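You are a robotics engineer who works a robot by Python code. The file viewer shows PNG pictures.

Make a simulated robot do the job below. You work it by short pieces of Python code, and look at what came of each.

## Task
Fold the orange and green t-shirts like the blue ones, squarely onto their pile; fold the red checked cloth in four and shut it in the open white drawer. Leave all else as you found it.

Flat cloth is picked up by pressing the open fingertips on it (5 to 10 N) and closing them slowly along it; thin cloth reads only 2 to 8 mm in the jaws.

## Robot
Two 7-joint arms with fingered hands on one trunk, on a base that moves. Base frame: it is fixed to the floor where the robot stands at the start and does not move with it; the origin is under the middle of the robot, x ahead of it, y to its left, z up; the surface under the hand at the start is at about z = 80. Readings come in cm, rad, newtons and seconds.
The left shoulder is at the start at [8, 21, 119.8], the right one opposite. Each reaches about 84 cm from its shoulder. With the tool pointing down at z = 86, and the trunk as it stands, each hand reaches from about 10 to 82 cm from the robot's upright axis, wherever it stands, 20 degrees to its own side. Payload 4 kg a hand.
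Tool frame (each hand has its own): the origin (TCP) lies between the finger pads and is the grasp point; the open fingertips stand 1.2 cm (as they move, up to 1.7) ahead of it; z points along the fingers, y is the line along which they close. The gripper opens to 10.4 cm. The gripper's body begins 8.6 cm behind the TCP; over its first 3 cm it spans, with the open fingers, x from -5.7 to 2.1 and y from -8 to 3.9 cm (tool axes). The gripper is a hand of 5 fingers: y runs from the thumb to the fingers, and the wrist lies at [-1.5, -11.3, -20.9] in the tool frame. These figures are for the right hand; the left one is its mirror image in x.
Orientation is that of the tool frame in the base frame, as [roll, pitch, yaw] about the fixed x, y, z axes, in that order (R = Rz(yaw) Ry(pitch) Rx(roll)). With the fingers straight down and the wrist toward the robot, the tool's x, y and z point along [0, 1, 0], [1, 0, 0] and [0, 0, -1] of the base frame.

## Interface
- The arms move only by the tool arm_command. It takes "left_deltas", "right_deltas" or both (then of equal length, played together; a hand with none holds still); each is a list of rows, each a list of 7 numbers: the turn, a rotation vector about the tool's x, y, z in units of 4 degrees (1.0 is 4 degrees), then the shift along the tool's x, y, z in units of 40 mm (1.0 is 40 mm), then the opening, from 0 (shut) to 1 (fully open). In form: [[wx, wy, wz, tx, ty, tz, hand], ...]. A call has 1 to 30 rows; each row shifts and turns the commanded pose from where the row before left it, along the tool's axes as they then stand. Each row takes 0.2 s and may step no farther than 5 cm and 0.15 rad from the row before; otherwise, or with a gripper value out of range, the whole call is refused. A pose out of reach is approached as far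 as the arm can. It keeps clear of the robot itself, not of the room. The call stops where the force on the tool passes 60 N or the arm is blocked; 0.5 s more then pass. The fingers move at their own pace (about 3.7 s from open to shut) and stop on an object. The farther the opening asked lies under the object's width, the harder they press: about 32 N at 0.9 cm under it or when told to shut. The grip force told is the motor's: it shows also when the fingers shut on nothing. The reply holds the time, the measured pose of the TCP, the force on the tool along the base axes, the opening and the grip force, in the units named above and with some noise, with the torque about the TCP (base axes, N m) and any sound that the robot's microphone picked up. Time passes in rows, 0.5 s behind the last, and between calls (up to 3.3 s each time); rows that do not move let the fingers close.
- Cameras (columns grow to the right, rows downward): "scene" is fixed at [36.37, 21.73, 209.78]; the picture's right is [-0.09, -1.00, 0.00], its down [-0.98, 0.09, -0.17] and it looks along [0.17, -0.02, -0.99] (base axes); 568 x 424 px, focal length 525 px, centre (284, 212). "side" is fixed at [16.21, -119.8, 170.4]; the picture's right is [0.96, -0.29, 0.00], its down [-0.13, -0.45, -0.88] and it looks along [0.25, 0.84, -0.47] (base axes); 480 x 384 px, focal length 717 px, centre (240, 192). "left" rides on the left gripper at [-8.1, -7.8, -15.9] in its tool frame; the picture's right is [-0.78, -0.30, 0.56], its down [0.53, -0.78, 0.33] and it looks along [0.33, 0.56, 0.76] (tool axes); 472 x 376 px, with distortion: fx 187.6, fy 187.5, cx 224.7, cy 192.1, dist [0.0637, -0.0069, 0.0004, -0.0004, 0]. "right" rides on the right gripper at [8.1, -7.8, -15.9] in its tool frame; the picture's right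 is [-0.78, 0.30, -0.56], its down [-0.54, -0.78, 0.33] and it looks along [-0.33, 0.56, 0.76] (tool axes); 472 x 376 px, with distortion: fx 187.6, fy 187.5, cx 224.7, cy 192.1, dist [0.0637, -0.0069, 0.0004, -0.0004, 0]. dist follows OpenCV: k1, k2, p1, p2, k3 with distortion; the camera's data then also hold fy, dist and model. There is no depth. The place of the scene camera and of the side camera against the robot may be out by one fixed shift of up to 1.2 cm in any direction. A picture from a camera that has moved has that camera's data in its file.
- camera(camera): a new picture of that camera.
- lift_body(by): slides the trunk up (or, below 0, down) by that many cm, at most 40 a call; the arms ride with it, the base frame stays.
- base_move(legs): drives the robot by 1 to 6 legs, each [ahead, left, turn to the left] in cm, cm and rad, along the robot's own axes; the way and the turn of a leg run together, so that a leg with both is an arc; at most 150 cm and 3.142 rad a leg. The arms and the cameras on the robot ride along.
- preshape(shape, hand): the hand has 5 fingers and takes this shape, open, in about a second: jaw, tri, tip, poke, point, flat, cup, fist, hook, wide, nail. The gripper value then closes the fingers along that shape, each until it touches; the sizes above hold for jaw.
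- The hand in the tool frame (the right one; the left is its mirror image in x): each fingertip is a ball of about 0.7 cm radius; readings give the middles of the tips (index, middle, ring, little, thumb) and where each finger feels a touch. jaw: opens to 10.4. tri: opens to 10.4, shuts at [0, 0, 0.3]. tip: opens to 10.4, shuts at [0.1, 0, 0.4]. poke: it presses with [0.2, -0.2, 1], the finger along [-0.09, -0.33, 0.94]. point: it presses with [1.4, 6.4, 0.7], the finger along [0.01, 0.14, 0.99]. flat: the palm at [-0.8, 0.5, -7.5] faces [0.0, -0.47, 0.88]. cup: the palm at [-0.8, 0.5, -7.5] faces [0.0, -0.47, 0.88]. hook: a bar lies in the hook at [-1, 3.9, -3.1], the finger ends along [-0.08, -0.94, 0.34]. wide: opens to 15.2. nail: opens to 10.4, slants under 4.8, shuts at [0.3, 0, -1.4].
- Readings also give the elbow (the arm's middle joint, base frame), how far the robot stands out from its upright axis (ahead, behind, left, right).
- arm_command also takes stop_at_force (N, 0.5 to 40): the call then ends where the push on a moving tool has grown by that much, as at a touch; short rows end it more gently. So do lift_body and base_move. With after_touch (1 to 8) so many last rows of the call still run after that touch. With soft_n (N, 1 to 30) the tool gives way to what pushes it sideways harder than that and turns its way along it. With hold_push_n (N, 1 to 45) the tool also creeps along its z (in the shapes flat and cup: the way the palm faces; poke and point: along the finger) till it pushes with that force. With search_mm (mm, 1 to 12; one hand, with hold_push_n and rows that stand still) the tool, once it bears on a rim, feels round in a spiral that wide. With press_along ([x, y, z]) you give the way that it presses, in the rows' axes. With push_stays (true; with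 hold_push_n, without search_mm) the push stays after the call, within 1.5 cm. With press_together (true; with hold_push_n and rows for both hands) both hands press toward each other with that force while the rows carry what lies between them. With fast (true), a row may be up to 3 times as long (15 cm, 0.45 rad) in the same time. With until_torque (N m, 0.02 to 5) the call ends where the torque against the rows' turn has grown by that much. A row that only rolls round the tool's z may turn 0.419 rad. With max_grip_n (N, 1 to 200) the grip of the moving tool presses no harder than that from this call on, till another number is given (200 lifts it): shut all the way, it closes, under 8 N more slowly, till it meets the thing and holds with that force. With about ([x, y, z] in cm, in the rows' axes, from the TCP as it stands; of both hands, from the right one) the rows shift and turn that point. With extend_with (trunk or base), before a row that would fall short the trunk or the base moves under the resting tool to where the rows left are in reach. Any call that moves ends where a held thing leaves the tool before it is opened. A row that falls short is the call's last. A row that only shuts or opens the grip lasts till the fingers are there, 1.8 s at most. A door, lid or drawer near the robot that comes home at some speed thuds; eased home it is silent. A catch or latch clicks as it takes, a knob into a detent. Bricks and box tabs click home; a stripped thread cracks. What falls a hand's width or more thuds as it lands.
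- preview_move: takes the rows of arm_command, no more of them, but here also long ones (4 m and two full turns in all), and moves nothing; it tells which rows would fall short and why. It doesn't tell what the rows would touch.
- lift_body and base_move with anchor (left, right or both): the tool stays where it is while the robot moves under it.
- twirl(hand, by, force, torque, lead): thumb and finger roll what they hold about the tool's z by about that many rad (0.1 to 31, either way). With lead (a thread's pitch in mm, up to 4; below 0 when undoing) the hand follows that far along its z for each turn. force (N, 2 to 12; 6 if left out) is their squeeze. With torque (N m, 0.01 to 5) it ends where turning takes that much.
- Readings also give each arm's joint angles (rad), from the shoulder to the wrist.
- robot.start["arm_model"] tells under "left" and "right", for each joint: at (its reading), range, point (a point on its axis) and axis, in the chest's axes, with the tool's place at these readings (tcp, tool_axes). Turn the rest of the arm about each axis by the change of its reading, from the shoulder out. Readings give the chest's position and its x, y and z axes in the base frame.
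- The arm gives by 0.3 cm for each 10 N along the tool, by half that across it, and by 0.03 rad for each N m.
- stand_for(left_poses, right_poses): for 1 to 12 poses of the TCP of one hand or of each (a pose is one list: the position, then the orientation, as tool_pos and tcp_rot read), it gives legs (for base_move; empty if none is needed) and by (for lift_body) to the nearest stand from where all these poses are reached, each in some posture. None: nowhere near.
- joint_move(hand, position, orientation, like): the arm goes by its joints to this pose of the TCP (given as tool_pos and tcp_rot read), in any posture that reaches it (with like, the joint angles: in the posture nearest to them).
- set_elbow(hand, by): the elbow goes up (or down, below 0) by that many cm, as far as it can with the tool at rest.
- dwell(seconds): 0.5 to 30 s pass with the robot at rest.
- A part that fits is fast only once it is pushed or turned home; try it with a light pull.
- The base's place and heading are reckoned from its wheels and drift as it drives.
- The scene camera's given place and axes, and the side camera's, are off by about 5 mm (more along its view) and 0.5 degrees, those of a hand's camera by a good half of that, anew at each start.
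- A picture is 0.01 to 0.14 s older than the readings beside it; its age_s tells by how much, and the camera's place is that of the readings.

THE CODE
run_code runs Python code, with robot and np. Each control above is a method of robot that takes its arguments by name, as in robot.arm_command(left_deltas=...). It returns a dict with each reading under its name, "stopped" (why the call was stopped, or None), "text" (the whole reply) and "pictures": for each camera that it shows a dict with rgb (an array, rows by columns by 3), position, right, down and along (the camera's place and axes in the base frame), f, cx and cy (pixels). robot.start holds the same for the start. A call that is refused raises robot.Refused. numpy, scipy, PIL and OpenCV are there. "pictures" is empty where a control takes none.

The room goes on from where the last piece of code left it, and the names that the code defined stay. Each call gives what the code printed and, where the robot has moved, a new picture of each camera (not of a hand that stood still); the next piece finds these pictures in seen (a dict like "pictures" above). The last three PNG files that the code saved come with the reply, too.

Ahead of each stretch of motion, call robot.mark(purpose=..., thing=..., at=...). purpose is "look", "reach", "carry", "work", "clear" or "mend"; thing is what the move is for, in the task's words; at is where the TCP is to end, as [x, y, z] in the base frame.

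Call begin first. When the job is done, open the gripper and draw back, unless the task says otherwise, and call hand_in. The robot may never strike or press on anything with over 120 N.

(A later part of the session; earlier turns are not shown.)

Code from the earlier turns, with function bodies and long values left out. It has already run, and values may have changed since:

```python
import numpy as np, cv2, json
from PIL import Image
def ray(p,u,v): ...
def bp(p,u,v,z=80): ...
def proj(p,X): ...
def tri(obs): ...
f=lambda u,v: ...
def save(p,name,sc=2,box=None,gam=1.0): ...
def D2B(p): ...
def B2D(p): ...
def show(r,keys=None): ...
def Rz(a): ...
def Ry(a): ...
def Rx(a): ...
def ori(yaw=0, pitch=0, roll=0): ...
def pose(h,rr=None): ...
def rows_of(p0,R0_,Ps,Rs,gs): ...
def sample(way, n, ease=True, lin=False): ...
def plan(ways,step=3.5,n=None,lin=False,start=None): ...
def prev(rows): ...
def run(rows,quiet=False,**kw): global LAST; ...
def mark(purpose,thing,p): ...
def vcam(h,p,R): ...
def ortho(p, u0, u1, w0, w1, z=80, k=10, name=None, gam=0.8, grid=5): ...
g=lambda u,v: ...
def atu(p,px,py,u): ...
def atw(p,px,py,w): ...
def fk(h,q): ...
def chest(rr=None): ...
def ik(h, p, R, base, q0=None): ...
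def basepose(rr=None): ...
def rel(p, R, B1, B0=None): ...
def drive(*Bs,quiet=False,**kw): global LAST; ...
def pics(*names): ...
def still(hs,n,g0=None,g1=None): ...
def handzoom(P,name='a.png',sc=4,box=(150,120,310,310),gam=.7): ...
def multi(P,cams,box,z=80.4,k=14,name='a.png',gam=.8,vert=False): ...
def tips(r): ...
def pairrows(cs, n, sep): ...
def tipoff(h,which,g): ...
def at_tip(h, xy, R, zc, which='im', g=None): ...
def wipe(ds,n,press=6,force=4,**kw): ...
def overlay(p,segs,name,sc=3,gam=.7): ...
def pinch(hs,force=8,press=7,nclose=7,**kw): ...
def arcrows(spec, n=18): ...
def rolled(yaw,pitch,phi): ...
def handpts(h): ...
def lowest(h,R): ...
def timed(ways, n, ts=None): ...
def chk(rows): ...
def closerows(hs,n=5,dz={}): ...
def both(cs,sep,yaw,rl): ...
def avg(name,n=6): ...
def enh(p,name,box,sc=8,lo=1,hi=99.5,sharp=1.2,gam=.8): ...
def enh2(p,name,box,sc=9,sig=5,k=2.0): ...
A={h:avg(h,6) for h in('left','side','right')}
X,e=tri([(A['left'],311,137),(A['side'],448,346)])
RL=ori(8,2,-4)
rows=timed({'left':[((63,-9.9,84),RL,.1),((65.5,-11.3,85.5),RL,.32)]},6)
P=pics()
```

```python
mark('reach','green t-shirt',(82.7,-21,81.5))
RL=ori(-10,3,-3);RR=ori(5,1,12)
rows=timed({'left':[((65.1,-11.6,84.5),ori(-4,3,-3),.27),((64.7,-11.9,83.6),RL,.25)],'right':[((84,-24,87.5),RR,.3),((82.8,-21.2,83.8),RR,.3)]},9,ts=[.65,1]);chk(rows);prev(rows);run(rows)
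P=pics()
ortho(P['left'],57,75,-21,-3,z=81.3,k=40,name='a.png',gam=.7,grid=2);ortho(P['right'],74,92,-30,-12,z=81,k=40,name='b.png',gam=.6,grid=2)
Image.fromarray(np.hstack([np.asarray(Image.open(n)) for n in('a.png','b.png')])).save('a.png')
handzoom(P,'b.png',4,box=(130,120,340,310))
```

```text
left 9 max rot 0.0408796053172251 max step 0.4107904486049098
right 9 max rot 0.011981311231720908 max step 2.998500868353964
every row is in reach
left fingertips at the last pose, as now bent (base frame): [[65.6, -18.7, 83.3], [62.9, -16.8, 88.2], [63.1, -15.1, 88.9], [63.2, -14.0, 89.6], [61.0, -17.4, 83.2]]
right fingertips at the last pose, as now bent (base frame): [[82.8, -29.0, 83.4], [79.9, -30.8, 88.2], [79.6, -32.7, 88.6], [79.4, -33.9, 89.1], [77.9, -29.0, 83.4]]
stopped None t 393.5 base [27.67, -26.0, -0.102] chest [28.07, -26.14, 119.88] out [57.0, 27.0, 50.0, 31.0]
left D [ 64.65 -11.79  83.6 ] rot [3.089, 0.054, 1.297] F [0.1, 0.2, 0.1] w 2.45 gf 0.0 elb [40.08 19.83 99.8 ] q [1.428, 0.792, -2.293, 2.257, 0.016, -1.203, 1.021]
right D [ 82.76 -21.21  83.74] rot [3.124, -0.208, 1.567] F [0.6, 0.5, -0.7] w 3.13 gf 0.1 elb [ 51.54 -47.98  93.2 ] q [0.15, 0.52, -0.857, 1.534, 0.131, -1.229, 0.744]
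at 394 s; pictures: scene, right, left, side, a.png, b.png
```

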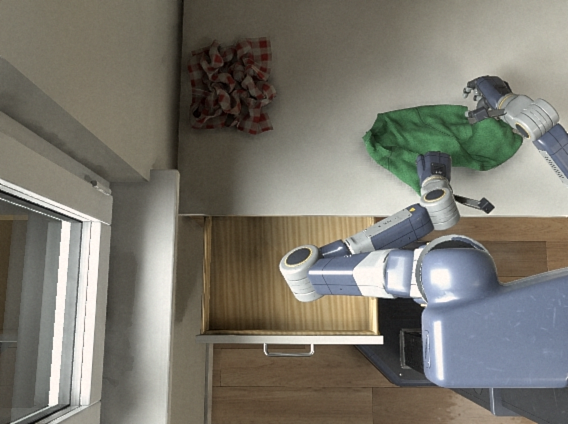

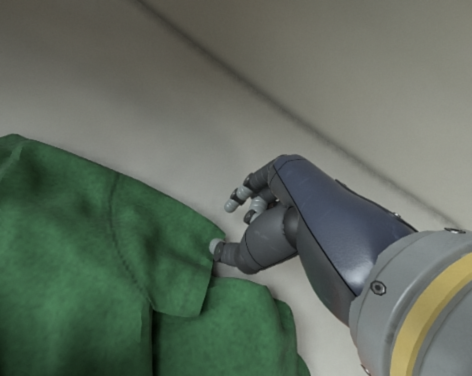

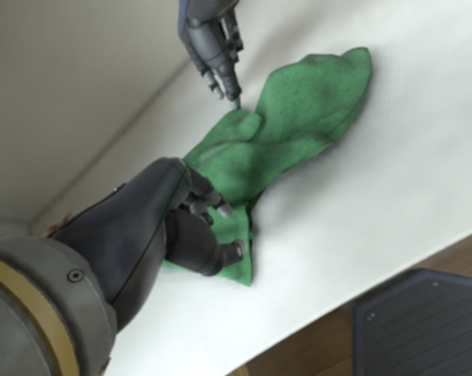

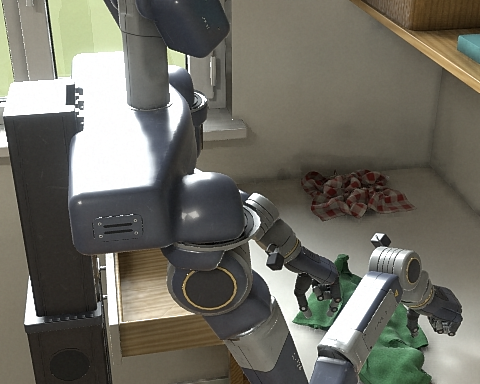

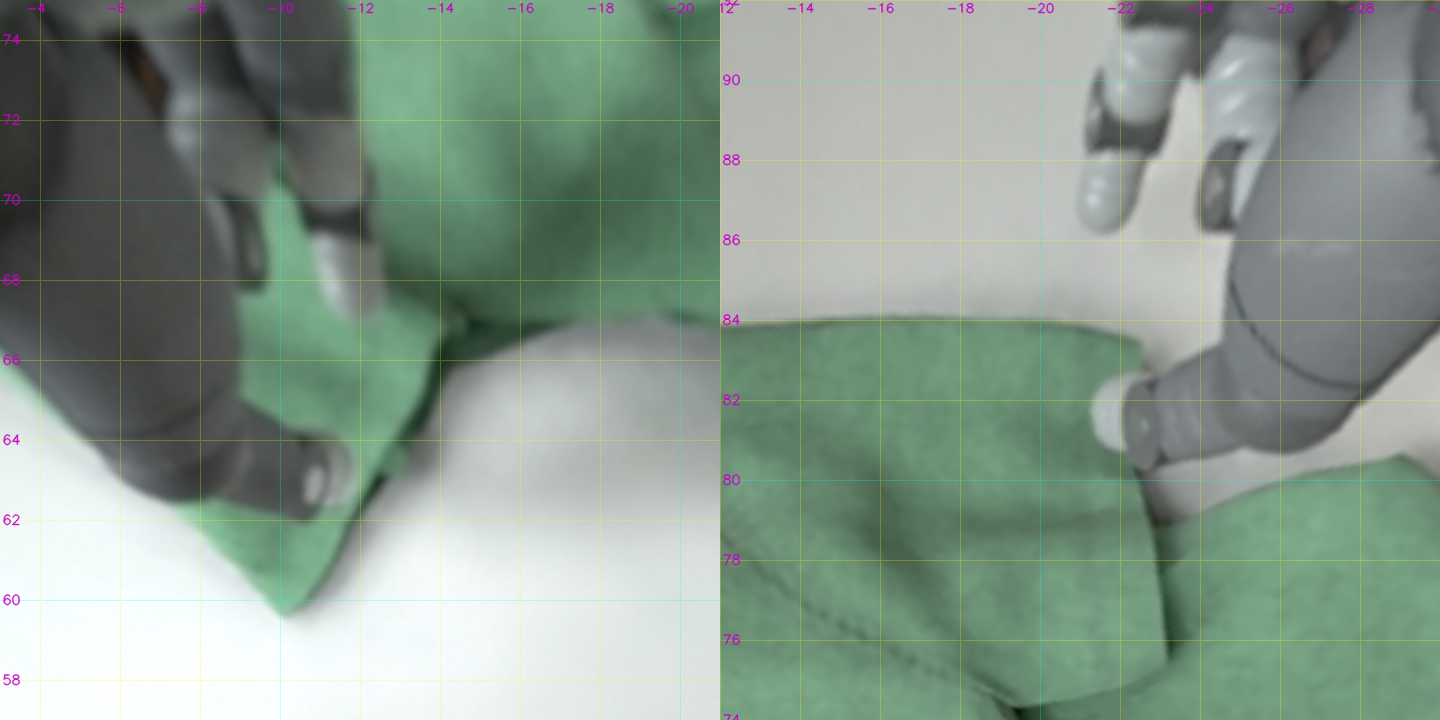

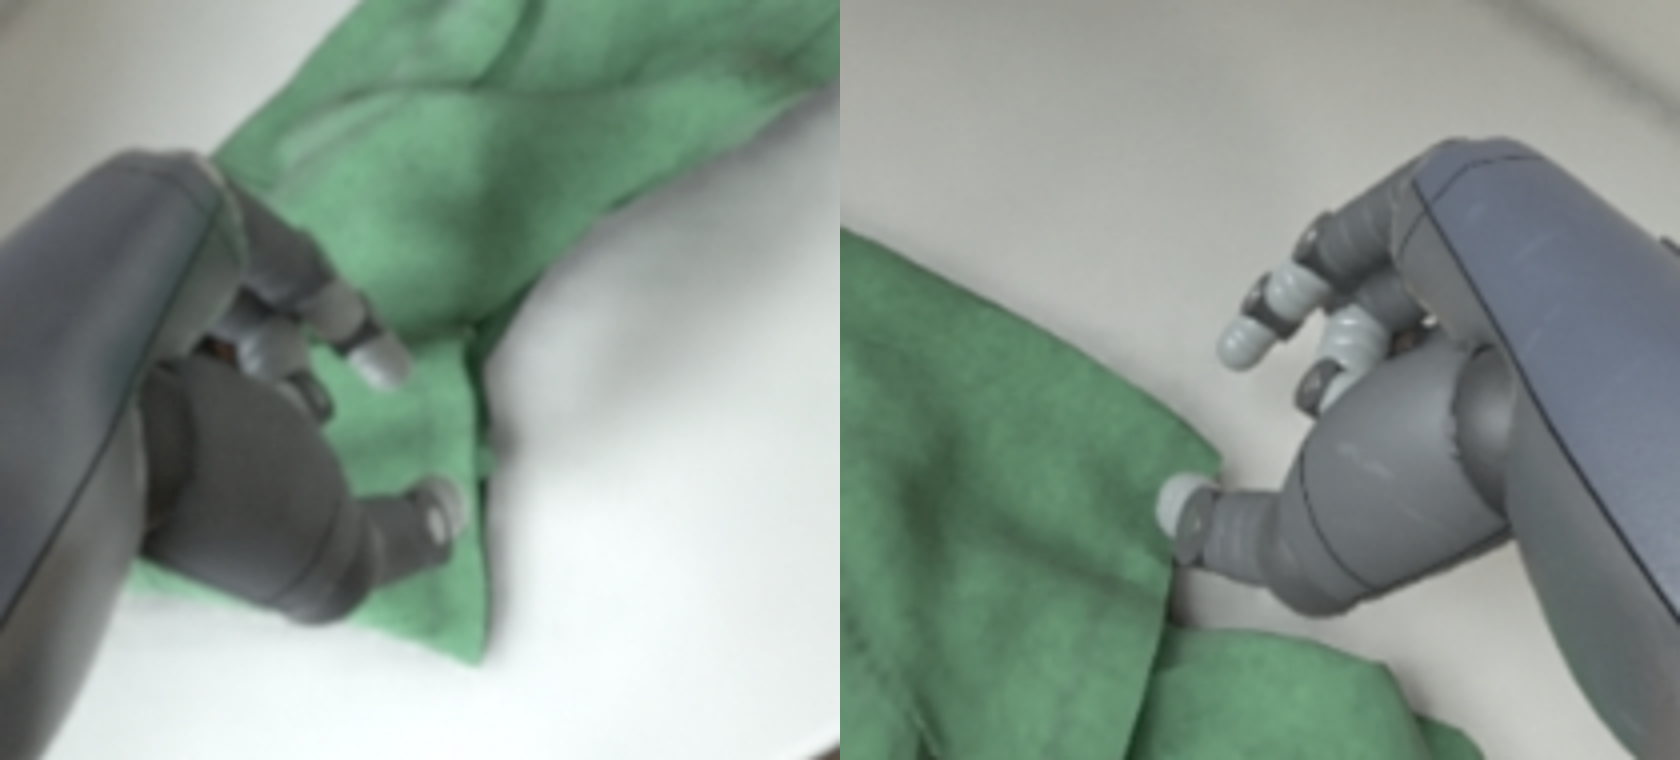

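```python
A={h:avg(h,6) for h in('left','side')}
enh2(A['left'],'a.png',(215,175,285,255),14,k=1.0)
enh2(A['side'],'b.png',(295,295,365,350),14,k=.5)
X,e=tri([(A['left'],246.2,204.5),(A['side'],333.6,325.6)]);print(B2D(X),e)
```

```text
[ 65.9  -14.55  83.03] [array([-1.6, -1.4]), array([-0.9,  0.8])]
at 394 s; pictures: a.png, b.png
```

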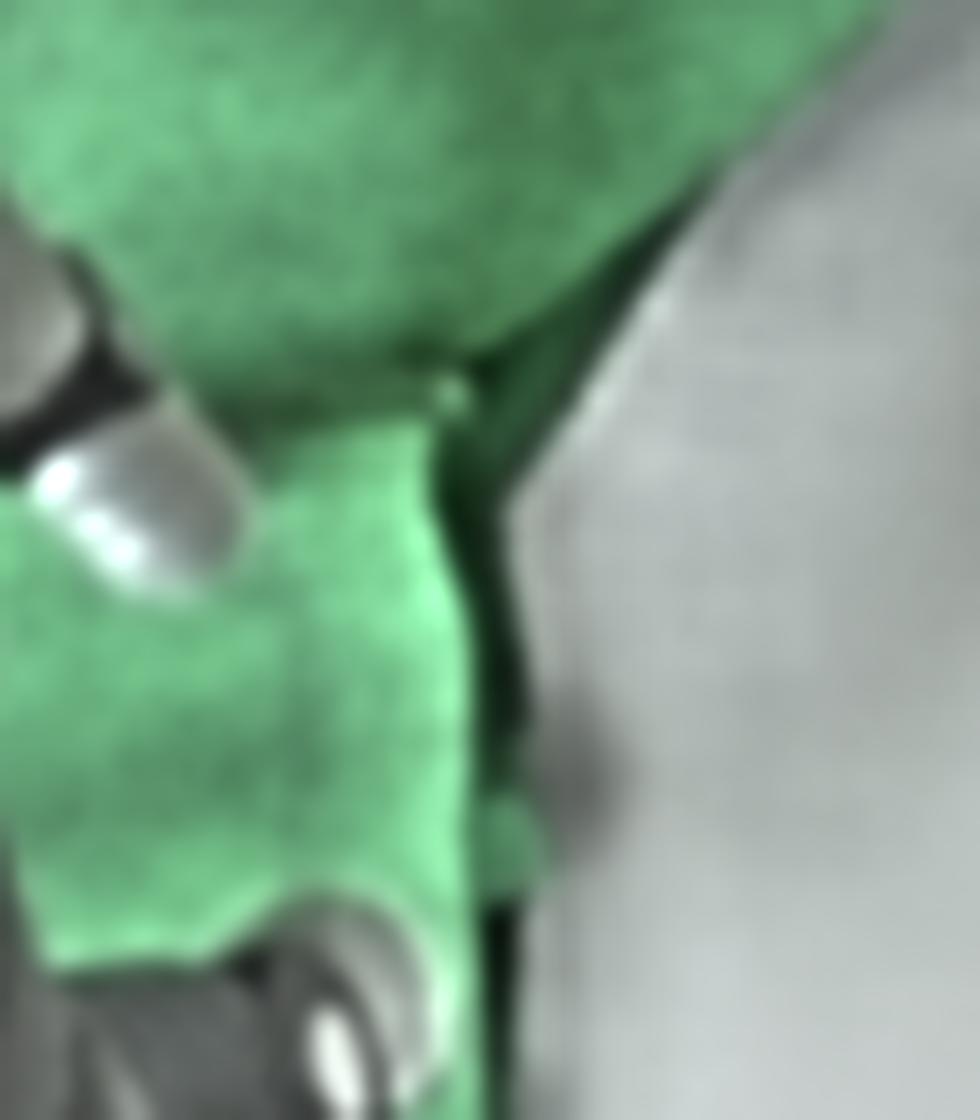

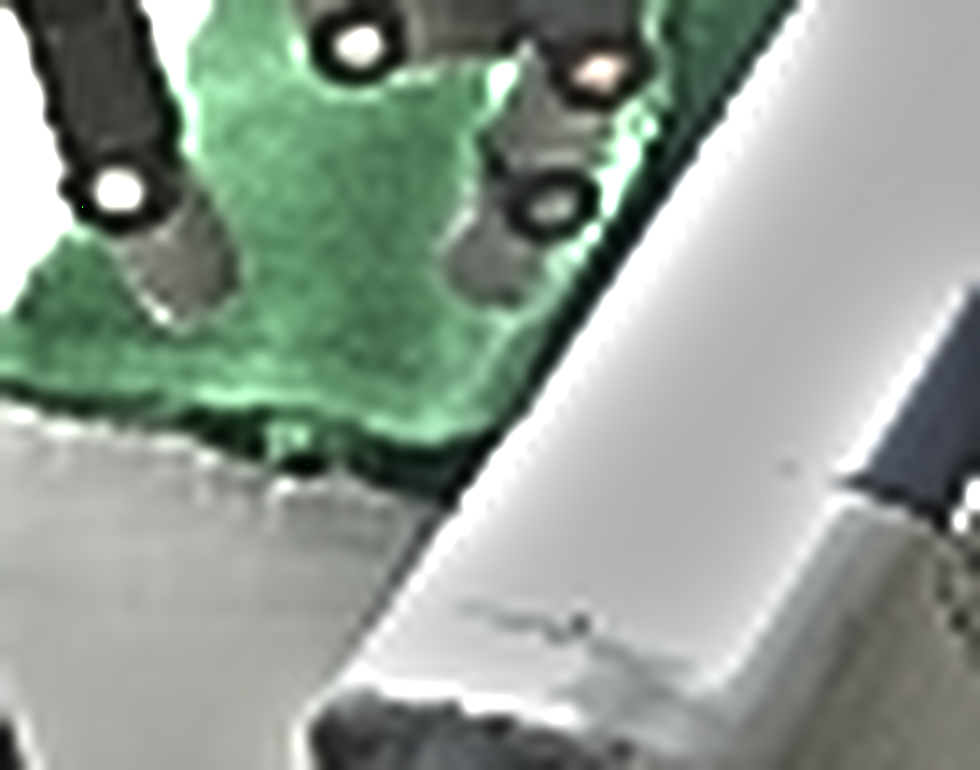

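```python
RL=ori(8,8,-3)
rows=timed({'left':[((65.9,-13.1,83.8),RL,.27),((66.1,-13.3,82.7),RL,.27)],'right':[((82.7,-21.3,83.0),RR,.3),((82.6,-21.4,82.3),RR,.3)]},5);chk(rows);run(rows,quiet=True)
run(closerows(['left'],5),quiet=True)
rr=pinch(['right'],force=7,press=6,nclose=6)
P=pics()
handzoom(P,'b.png',4,box=(130,120,340,310))
```

```text
left 5 max rot 0.16324657850552882 max step 0.9627612702205294
right 5 max rot 0.0009565056438645558 max step 0.37446155153135546
Traceback (most recent call last):
  File "code113", line 2, in <module>
    rows=timed({'left':[((65.9,-13.1,83.8),RL,.27),((66.1,-13.3,82.7),RL,.27)],'right':[((82.7,-21.3,83.0),RR,.3),((82.6,-21.4,82.3),RR,.3)]},5);chk(rows);run(rows,quiet=True)
                                                                                                                                                           ~~~^^^^^^^^^^^^^^^^^
  File "code6", line 53, in run
    rr=robot.arm_command(**{h+'_deltas':v[i:i+30] for h,v in rows.items()},**kw); LAST=rr
Refused: row 2 steps farther than a row can; nothing moved
at 394 s; pictures: scene, side
```

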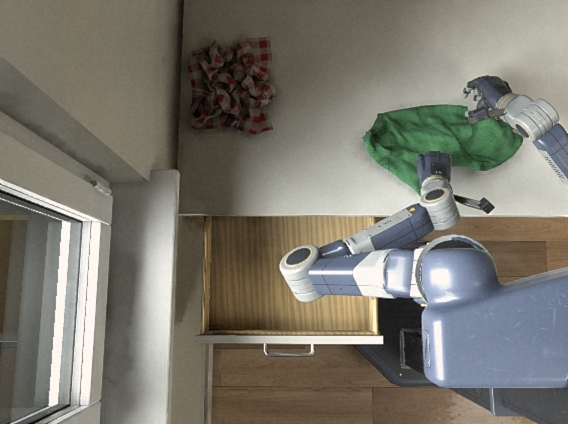

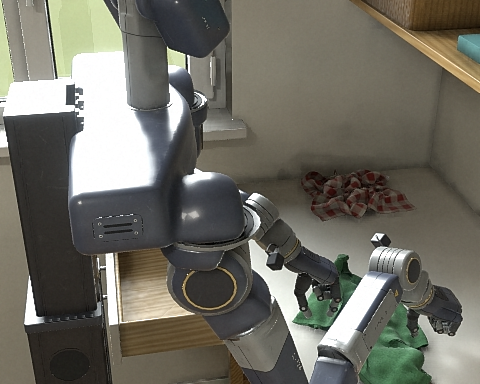

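```python
rows=timed({'left':[((65.9,-13.1,83.8),RL,.27),((66.1,-13.3,82.7),RL,.27)],'right':[((82.7,-21.3,83.0),RR,.3),((82.6,-21.4,82.3),RR,.3)]},6,ts=[.6,1]);chk(rows);run(rows,quiet=True)
run(closerows(['left'],5),quiet=True)
rr=pinch(['right'],force=7,press=6,nclose=6)
P=pics()
handzoom(P,'b.png',4,box=(130,120,340,310))
```

```text
left 6 max rot 0.1088310523370194 max step 0.7354547136054389
right 6 max rot 0.0006376704292430353 max step 0.3602900117816657
stopped None t 401.9 base [27.67, -26.0, -0.102] chest [27.96, -26.16, 119.88] out [57.0, 27.0, 45.0, 31.0]
left D [ 66.11 -13.37  82.66] rot [3.002, 0.048, 1.604] F [-1.1, -0.1, -0.9] w 0.0 gf 10.0 elb [40.13 14.11 94.8 ] q [1.379, 0.536, -2.379, 2.157, -0.37, -1.45, 1.272]
right D [ 82.63 -21.03  81.02] rot [3.12, -0.211, 1.57] F [-1.0, 1.8, 6.3] w 1.2 gf 10.2 elb [ 50.41 -47.79  92.6 ] q [0.15, 0.476, -0.862, 1.48, 0.101, -1.143, 0.742]
['left_fingertips: [[-0.17, 0.33, 0.4], [0.85, -0.23, -5.78], [2.53, -0.39, -6.57], [3.69, -0.59, -7.13], [0.23, -0.59, 0.39]]', 'right_fingertips: [[0.21, 0.68, 0.18], [-0.86, -0.35, -5.8], [-2.4, -0.35, -6.52], [-3.7, -0.47, -7.0], [0.21, -0.75, 0.04]]']
at 402 s; pictures: scene, right, left, side, b.png
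```

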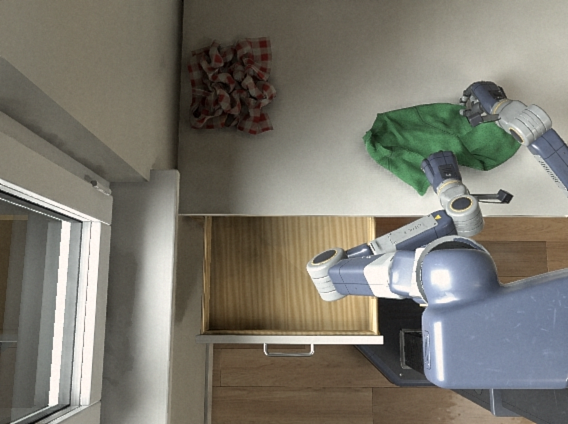

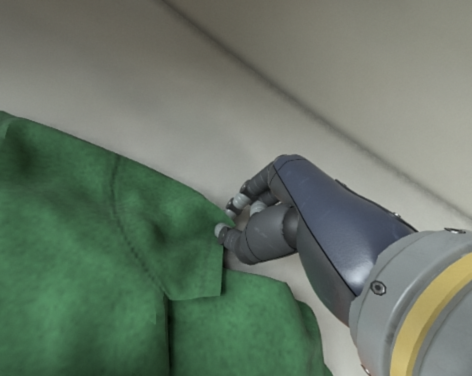

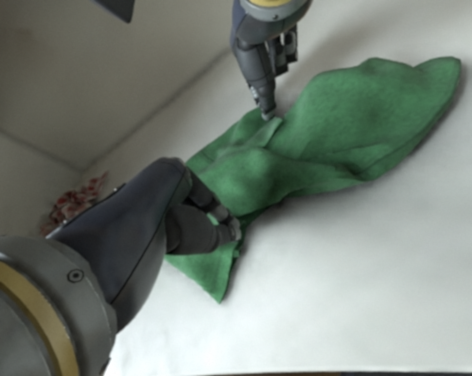

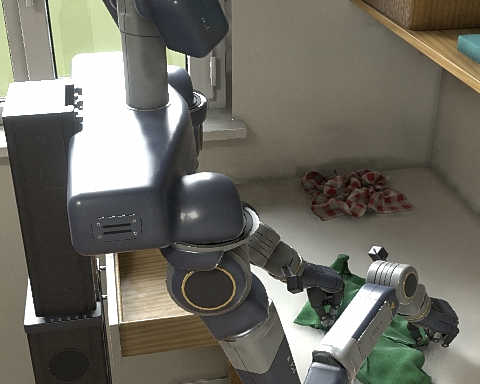

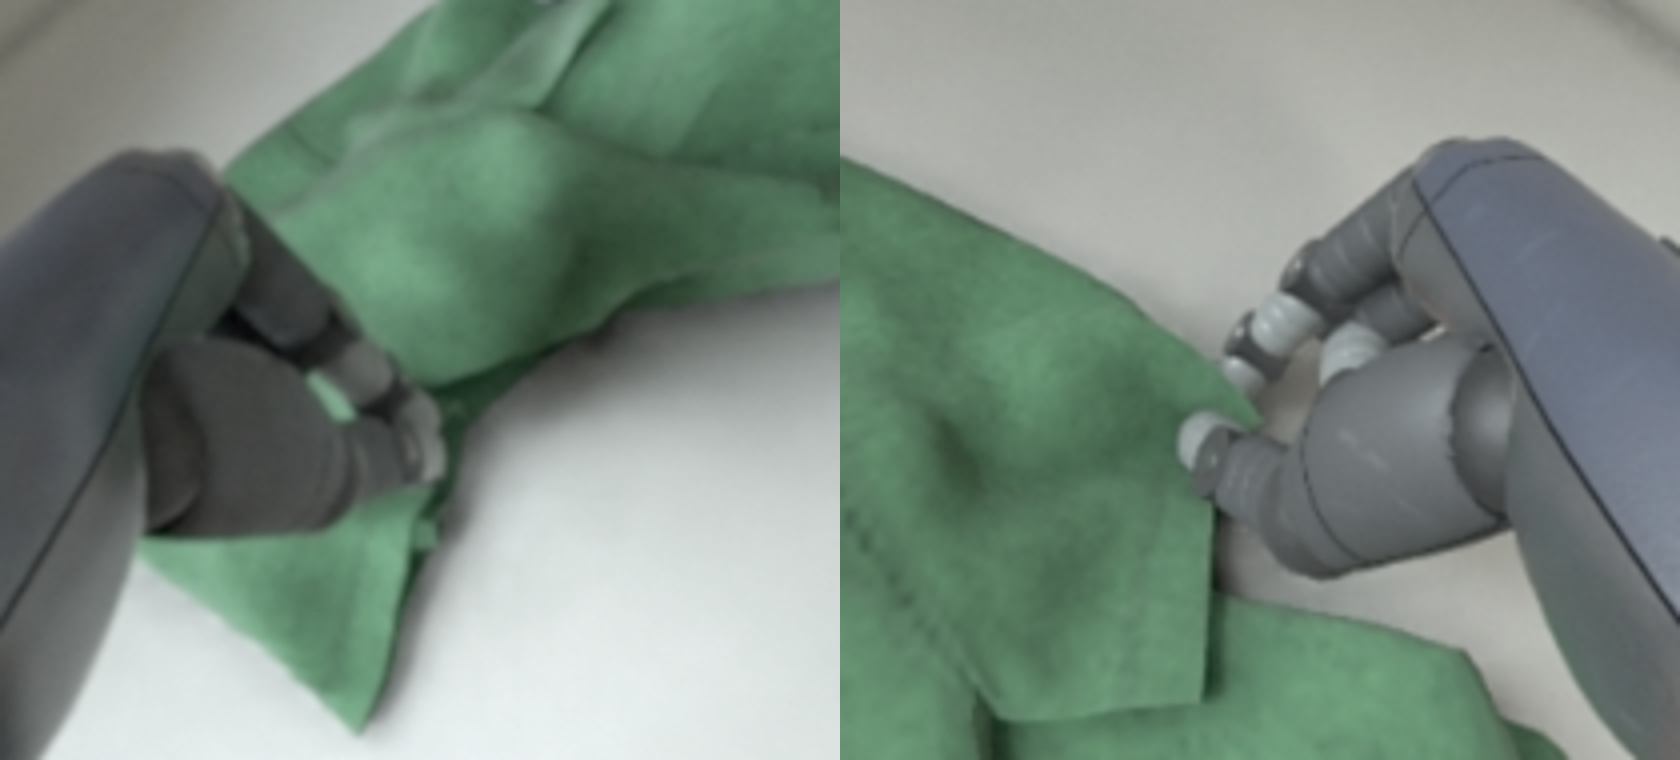

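```python
mark('mend','green t-shirt',(61,-9.6,81.2))
RL=ori(-14,2,-3)
rows=timed({'left':[((63.5,-11.3,84),ori(-4,5,-3),.18),((61.1,-9.5,83.2),RL,.28),((61.0,-9.5,82.3),RL,.28)]},8,ts=[.4,.8,1]);chk(rows);prev(rows);run(rows,quiet=True)
P=pics('left');ortho(P['left'],55,73,-19,-1,z=80.8,k=40,name='a.png',gam=.7,grid=2)
rr=pinch(['left'],force=7,press=6,nclose=6)
P=pics()
handzoom(P,'b.png',4,box=(130,120,340,310))
```

```text
left 8 max rot 0.07596431569359645 max step 1.3625929211352164
every row is in reach
left fingertips at the last pose, as now bent (base frame): [[60.1, -15.7, 81.9], [59.8, -14.2, 88.1], [60.2, -12.5, 88.8], [60.4, -11.2, 89.2], [59.4, -15.0, 81.9]]
stopped None t 408.4 base [27.67, -26.0, -0.102] chest [27.9, -26.13, 119.83] out [57.0, 27.0, 54.0, 31.0]
left D [61.08 -9.69 81.13] rot [3.101, 0.054, 1.233] F [-1.9, -0.4, 8.6] w 0.87 gf 9.5 elb [ 38.35  23.28 104.3 ] q [1.525, 0.974, -2.512, 2.269, -0.079, -1.005, 1.14]
right D [ 82.62 -21.02  81.01] rot [3.12, -0.211, 1.57] F [-0.4, 1.7, 6.1] w 1.21 gf 9.7 elb [ 50.42 -47.89  92.6 ] q [0.15, 0.478, -0.862, 1.48, 0.101, -1.143, 0.742]
['left_fingertips: [[-0.19, 0.84, 0.28], [0.88, -0.32, -5.64], [2.49, -0.56, -6.41], [3.72, -0.76, -6.93], [-0.1, -0.72, 0.2]]', 'left_touch: [-, -, -, -, [-0.44, -0.96, 1.08]]', 'right_fingertips: [[0.21, 0.68, 0.18], [-0.86, -0.35, -5.8], [-2.4, -0.35, -6.52], [-3.64, -0.63, -7.1], [0.21, -0.75, 0.04]]']
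at 409 s; pictures: scene, left, side, a.png, b.png
```

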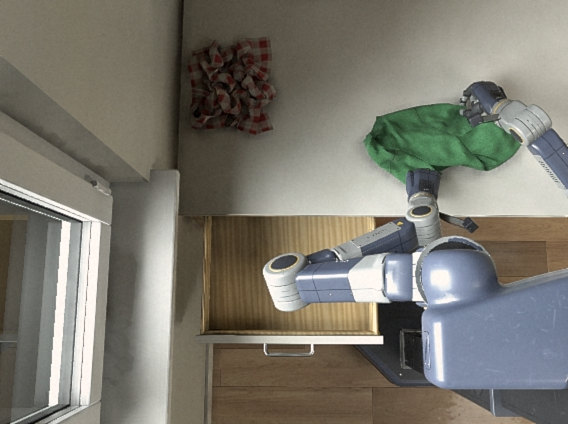

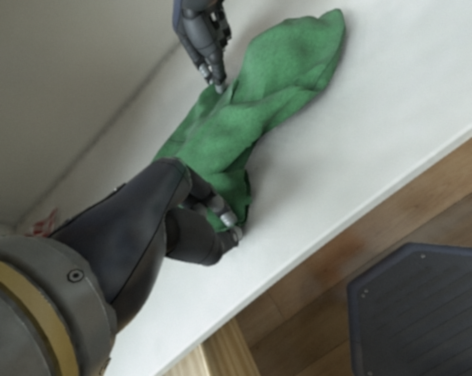

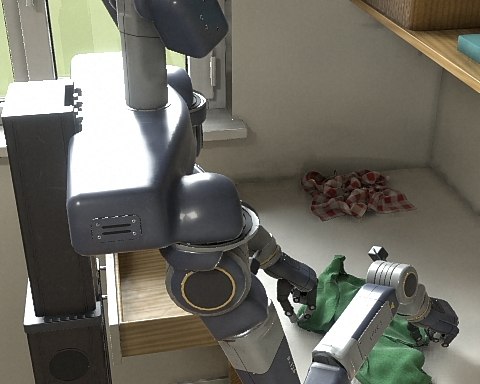

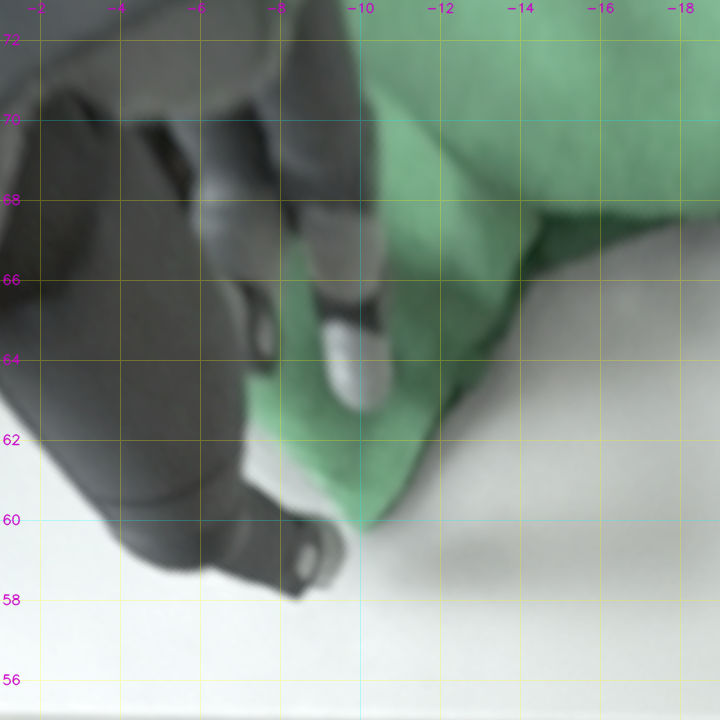

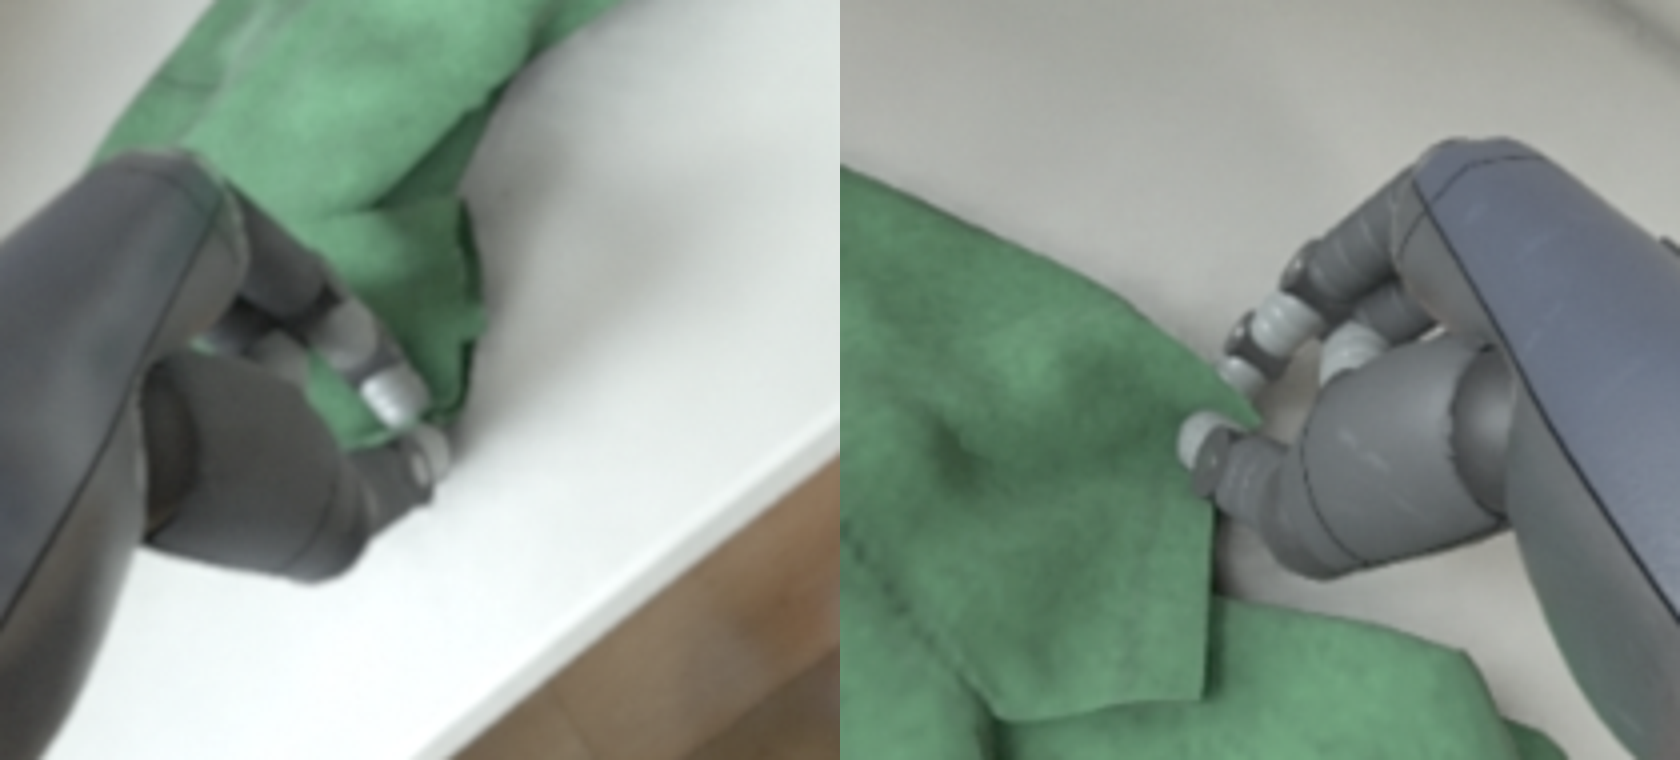

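```python
mark('work','green t-shirt',(78,-23,116))
rows=timed({'left':[((62,-6,91),ori(-28,8,0)),((67,-2,103),ori(-42,22,0)),((74,0,116),ori(-52,42,0))],
            'right':[((86,-26,91),ori(5,8,8)),((86,-37,103),ori(6,24,4)),((81,-45,116),ori(8,48,0))]},20,ts=[.3,.65,1])
chk(rows);prev(rows);run(rows)
P=pics()
save(P['side'],'c.png',3,box=(240,60,480,384),gam=.8)
save(P['scene'],'a.png',3,box=(330,0,568,260),gam=.8)
handzoom(P,'b.png',2,box=(0,0,472,376))
```

```text
left 20 max rot 0.05862706784224777 max step 2.330059066835585
right 20 max rot 0.06354633161473605 max step 2.576232470035347
left hand would fall short: row 9 (row 9: the arm would meet the robot's body; short by 0.4 cm and 0.017 rad; another posture of the arm reaches the last pose; with extend_with the robot looks for a place from which the rows are in reach)
left fingertips at the last pose, as now bent (base frame): [[74.0, -8.0, 116.0], [72.3, -3.2, 119.9], [73.4, -1.9, 120.3], [74.1, -0.8, 120.6], [73.5, -6.9, 115.1]]
right fingertips at the last pose, as now bent (base frame): [[77.0, -52.4, 116.0], [71.9, -53.6, 119.2], [71.4, -55.3, 119.6], [70.9, -56.5, 119.9], [75.9, -52.4, 114.9]]
stopped None t 411.4 base [27.67, -26.0, -0.102] chest [28.07, -26.11, 119.85] out [59.0, 27.0, 57.0, 34.0]
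left D [63.5  -4.29 95.35] rot [2.913, 0.008, 0.89] F [-1.1, -0.4, -1.1] w 0.87 gf 10.1 elb [ 34.93  26.37 128.  ] q [1.632, 1.81, -2.128, 2.452, 0.461, -0.253, 0.972]
right D [ 86.04 -30.33  95.57] rot [2.891, -0.105, 1.596] F [0.0, 0.6, -0.1] w 1.21 gf 9.8 elb [ 52.34 -51.12  94.2 ] q [0.349, 0.593, -0.806, 1.81, 0.141, -1.351, 0.524]
at 412 s; pictures: scene, right, left, side, c.png, a.png, b.png
```

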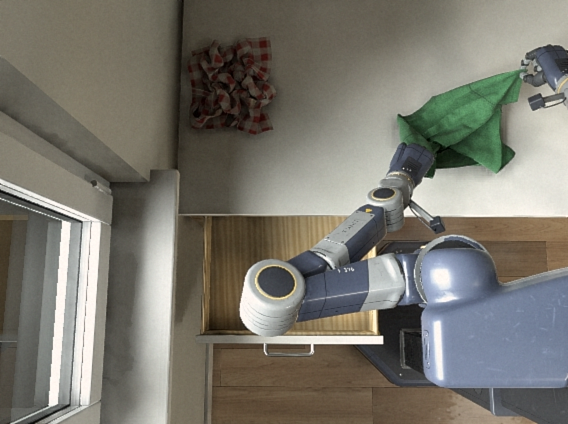

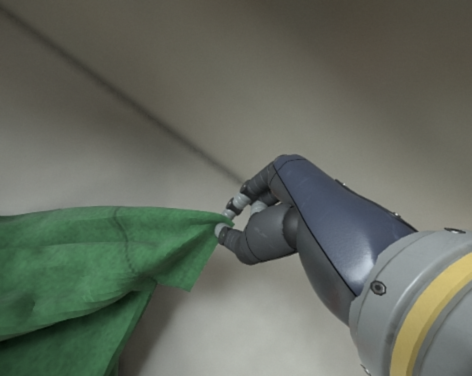

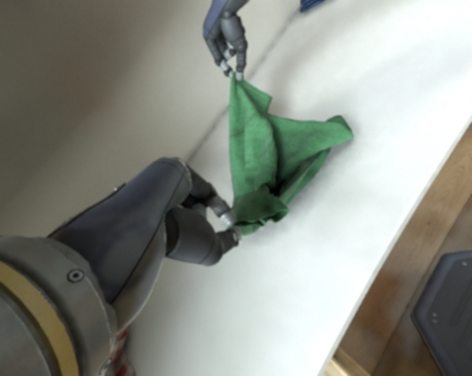

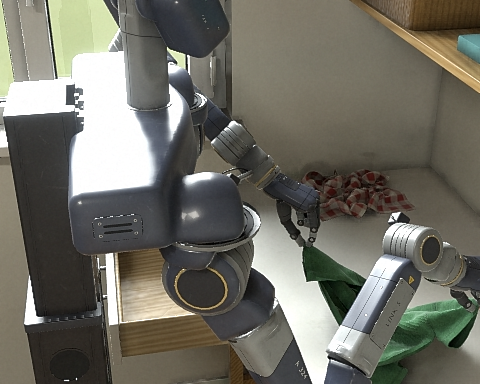

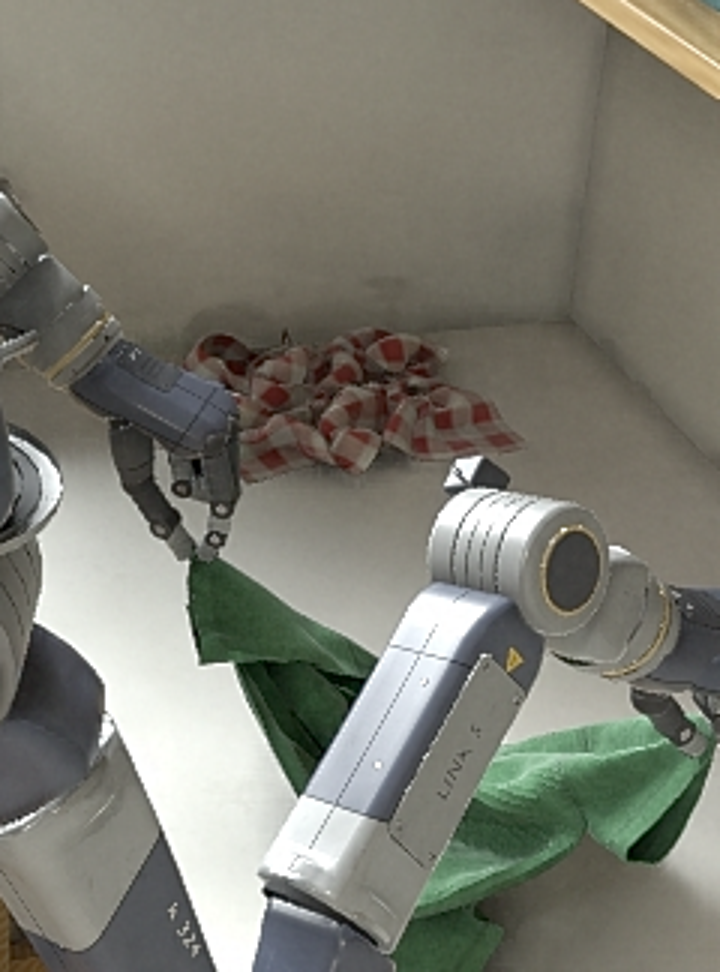

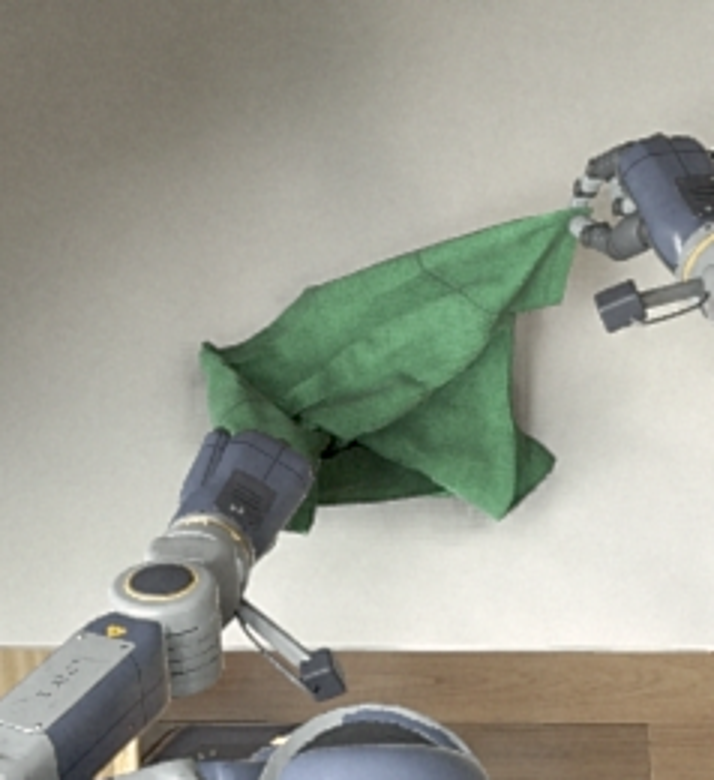

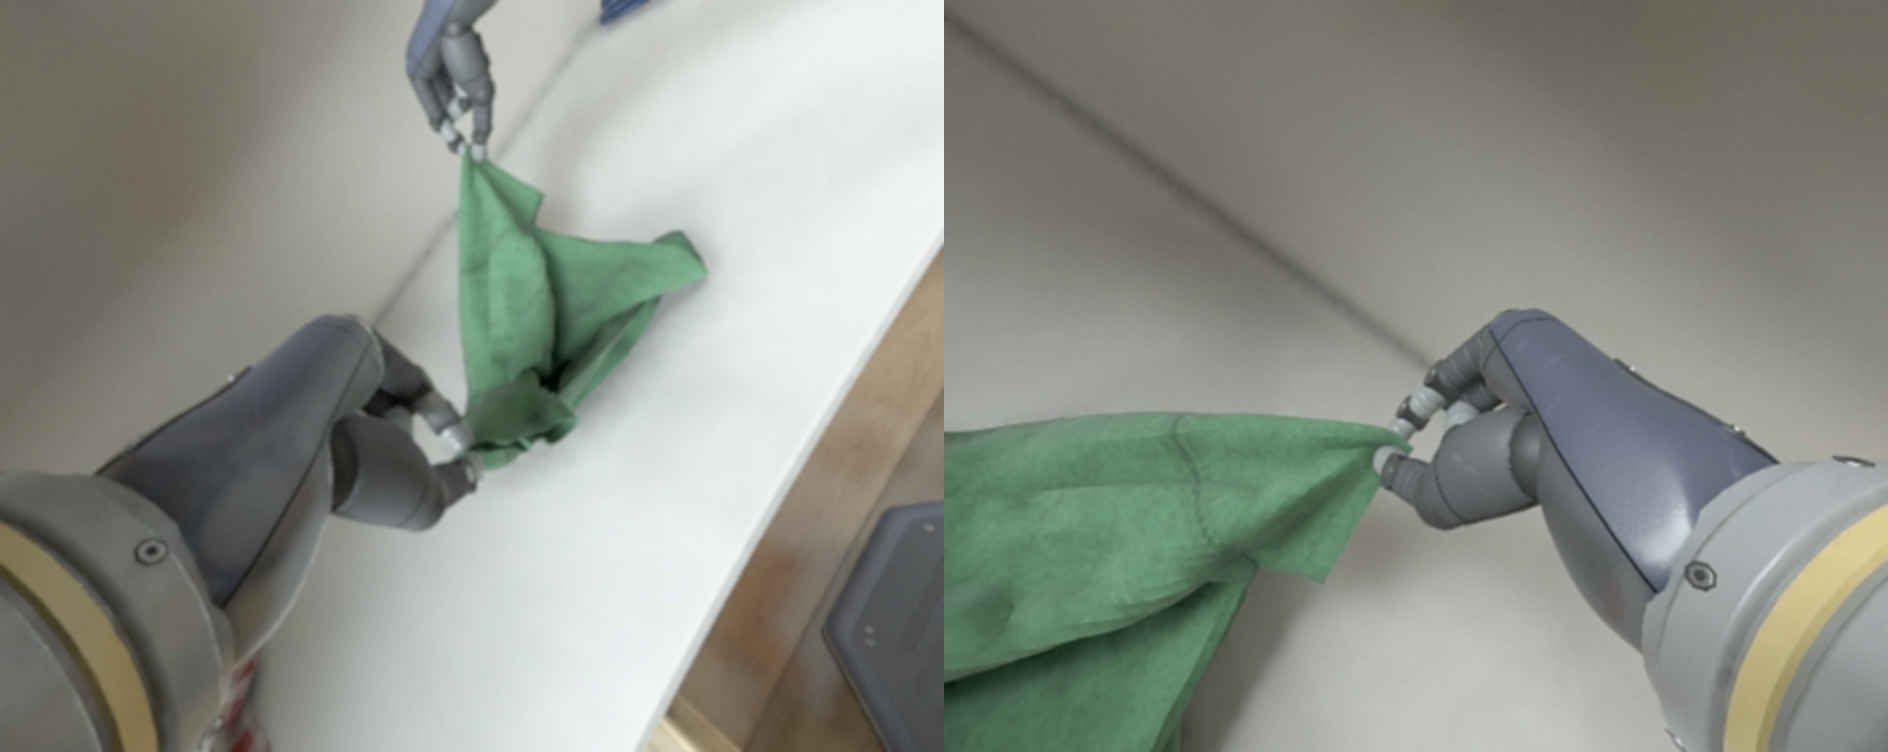

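```python
def ok(rows):
    rr=robot.preview_move(**{h+'_deltas':v for h,v in rows.items()});t=rr['text'].split('\n')[0]
    good='every row is in reach' in t and all(np.linalg.norm(np.array(v)[:,:3],axis=1).max()*np.radians(4)<.149 and np.linalg.norm(np.array(v)[:,3:6],axis=1).max()*4<4.95 for v in rows.values())
    if not good: print('NOT OK',rr['text'][:500]);chk(rows)
    return good
def go(rows,**kw):
    if not ok(rows): raise RuntimeError('preview failed')
    return run(rows,**kw)
rows=timed({'left':[((72,-1,102),ori(-38,20,0)),((80,1,116),ori(-45,42,0))],
            'right':[((86,-39,103),ori(6,26,4)),((82,-46.5,116),ori(8,48,0))]},14,ts=[.45,1])
go(rows)
P=pics()
save(P['side'],'c.png',3,box=(240,60,480,384),gam=.8)
save(P['scene'],'a.png',3,box=(330,0,568,260),gam=.8)
handzoom(P,'b.png',2,box=(0,0,472,376))
```

```text
stopped None t 416.5 base [27.67, -26.0, -0.102] chest [28.07, -26.14, 119.84] out [53.0, 27.0, 57.0, 39.0]
left D [ 79.9    1.02 116.03] rot [2.407, -0.003, 0.687] F [-1.9, -1.2, -1.0] w 0.87 gf 9.9 elb [ 38.29  26.99 113.5 ] q [1.51, 1.377, -1.251, 1.815, 2.267, -0.752, -0.773]
right D [ 81.9  -46.63 115.84] rot [2.302, -0.004, 1.613] F [-0.2, 2.6, -1.1] w 1.21 gf 10.2 elb [ 47.63 -56.49  94.  ] q [0.833, 0.592, -0.569, 2.26, 0.529, -1.19, 0.091]
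at 417 s; pictures: scene, right, left, side, c.png, a.png, b.png
```

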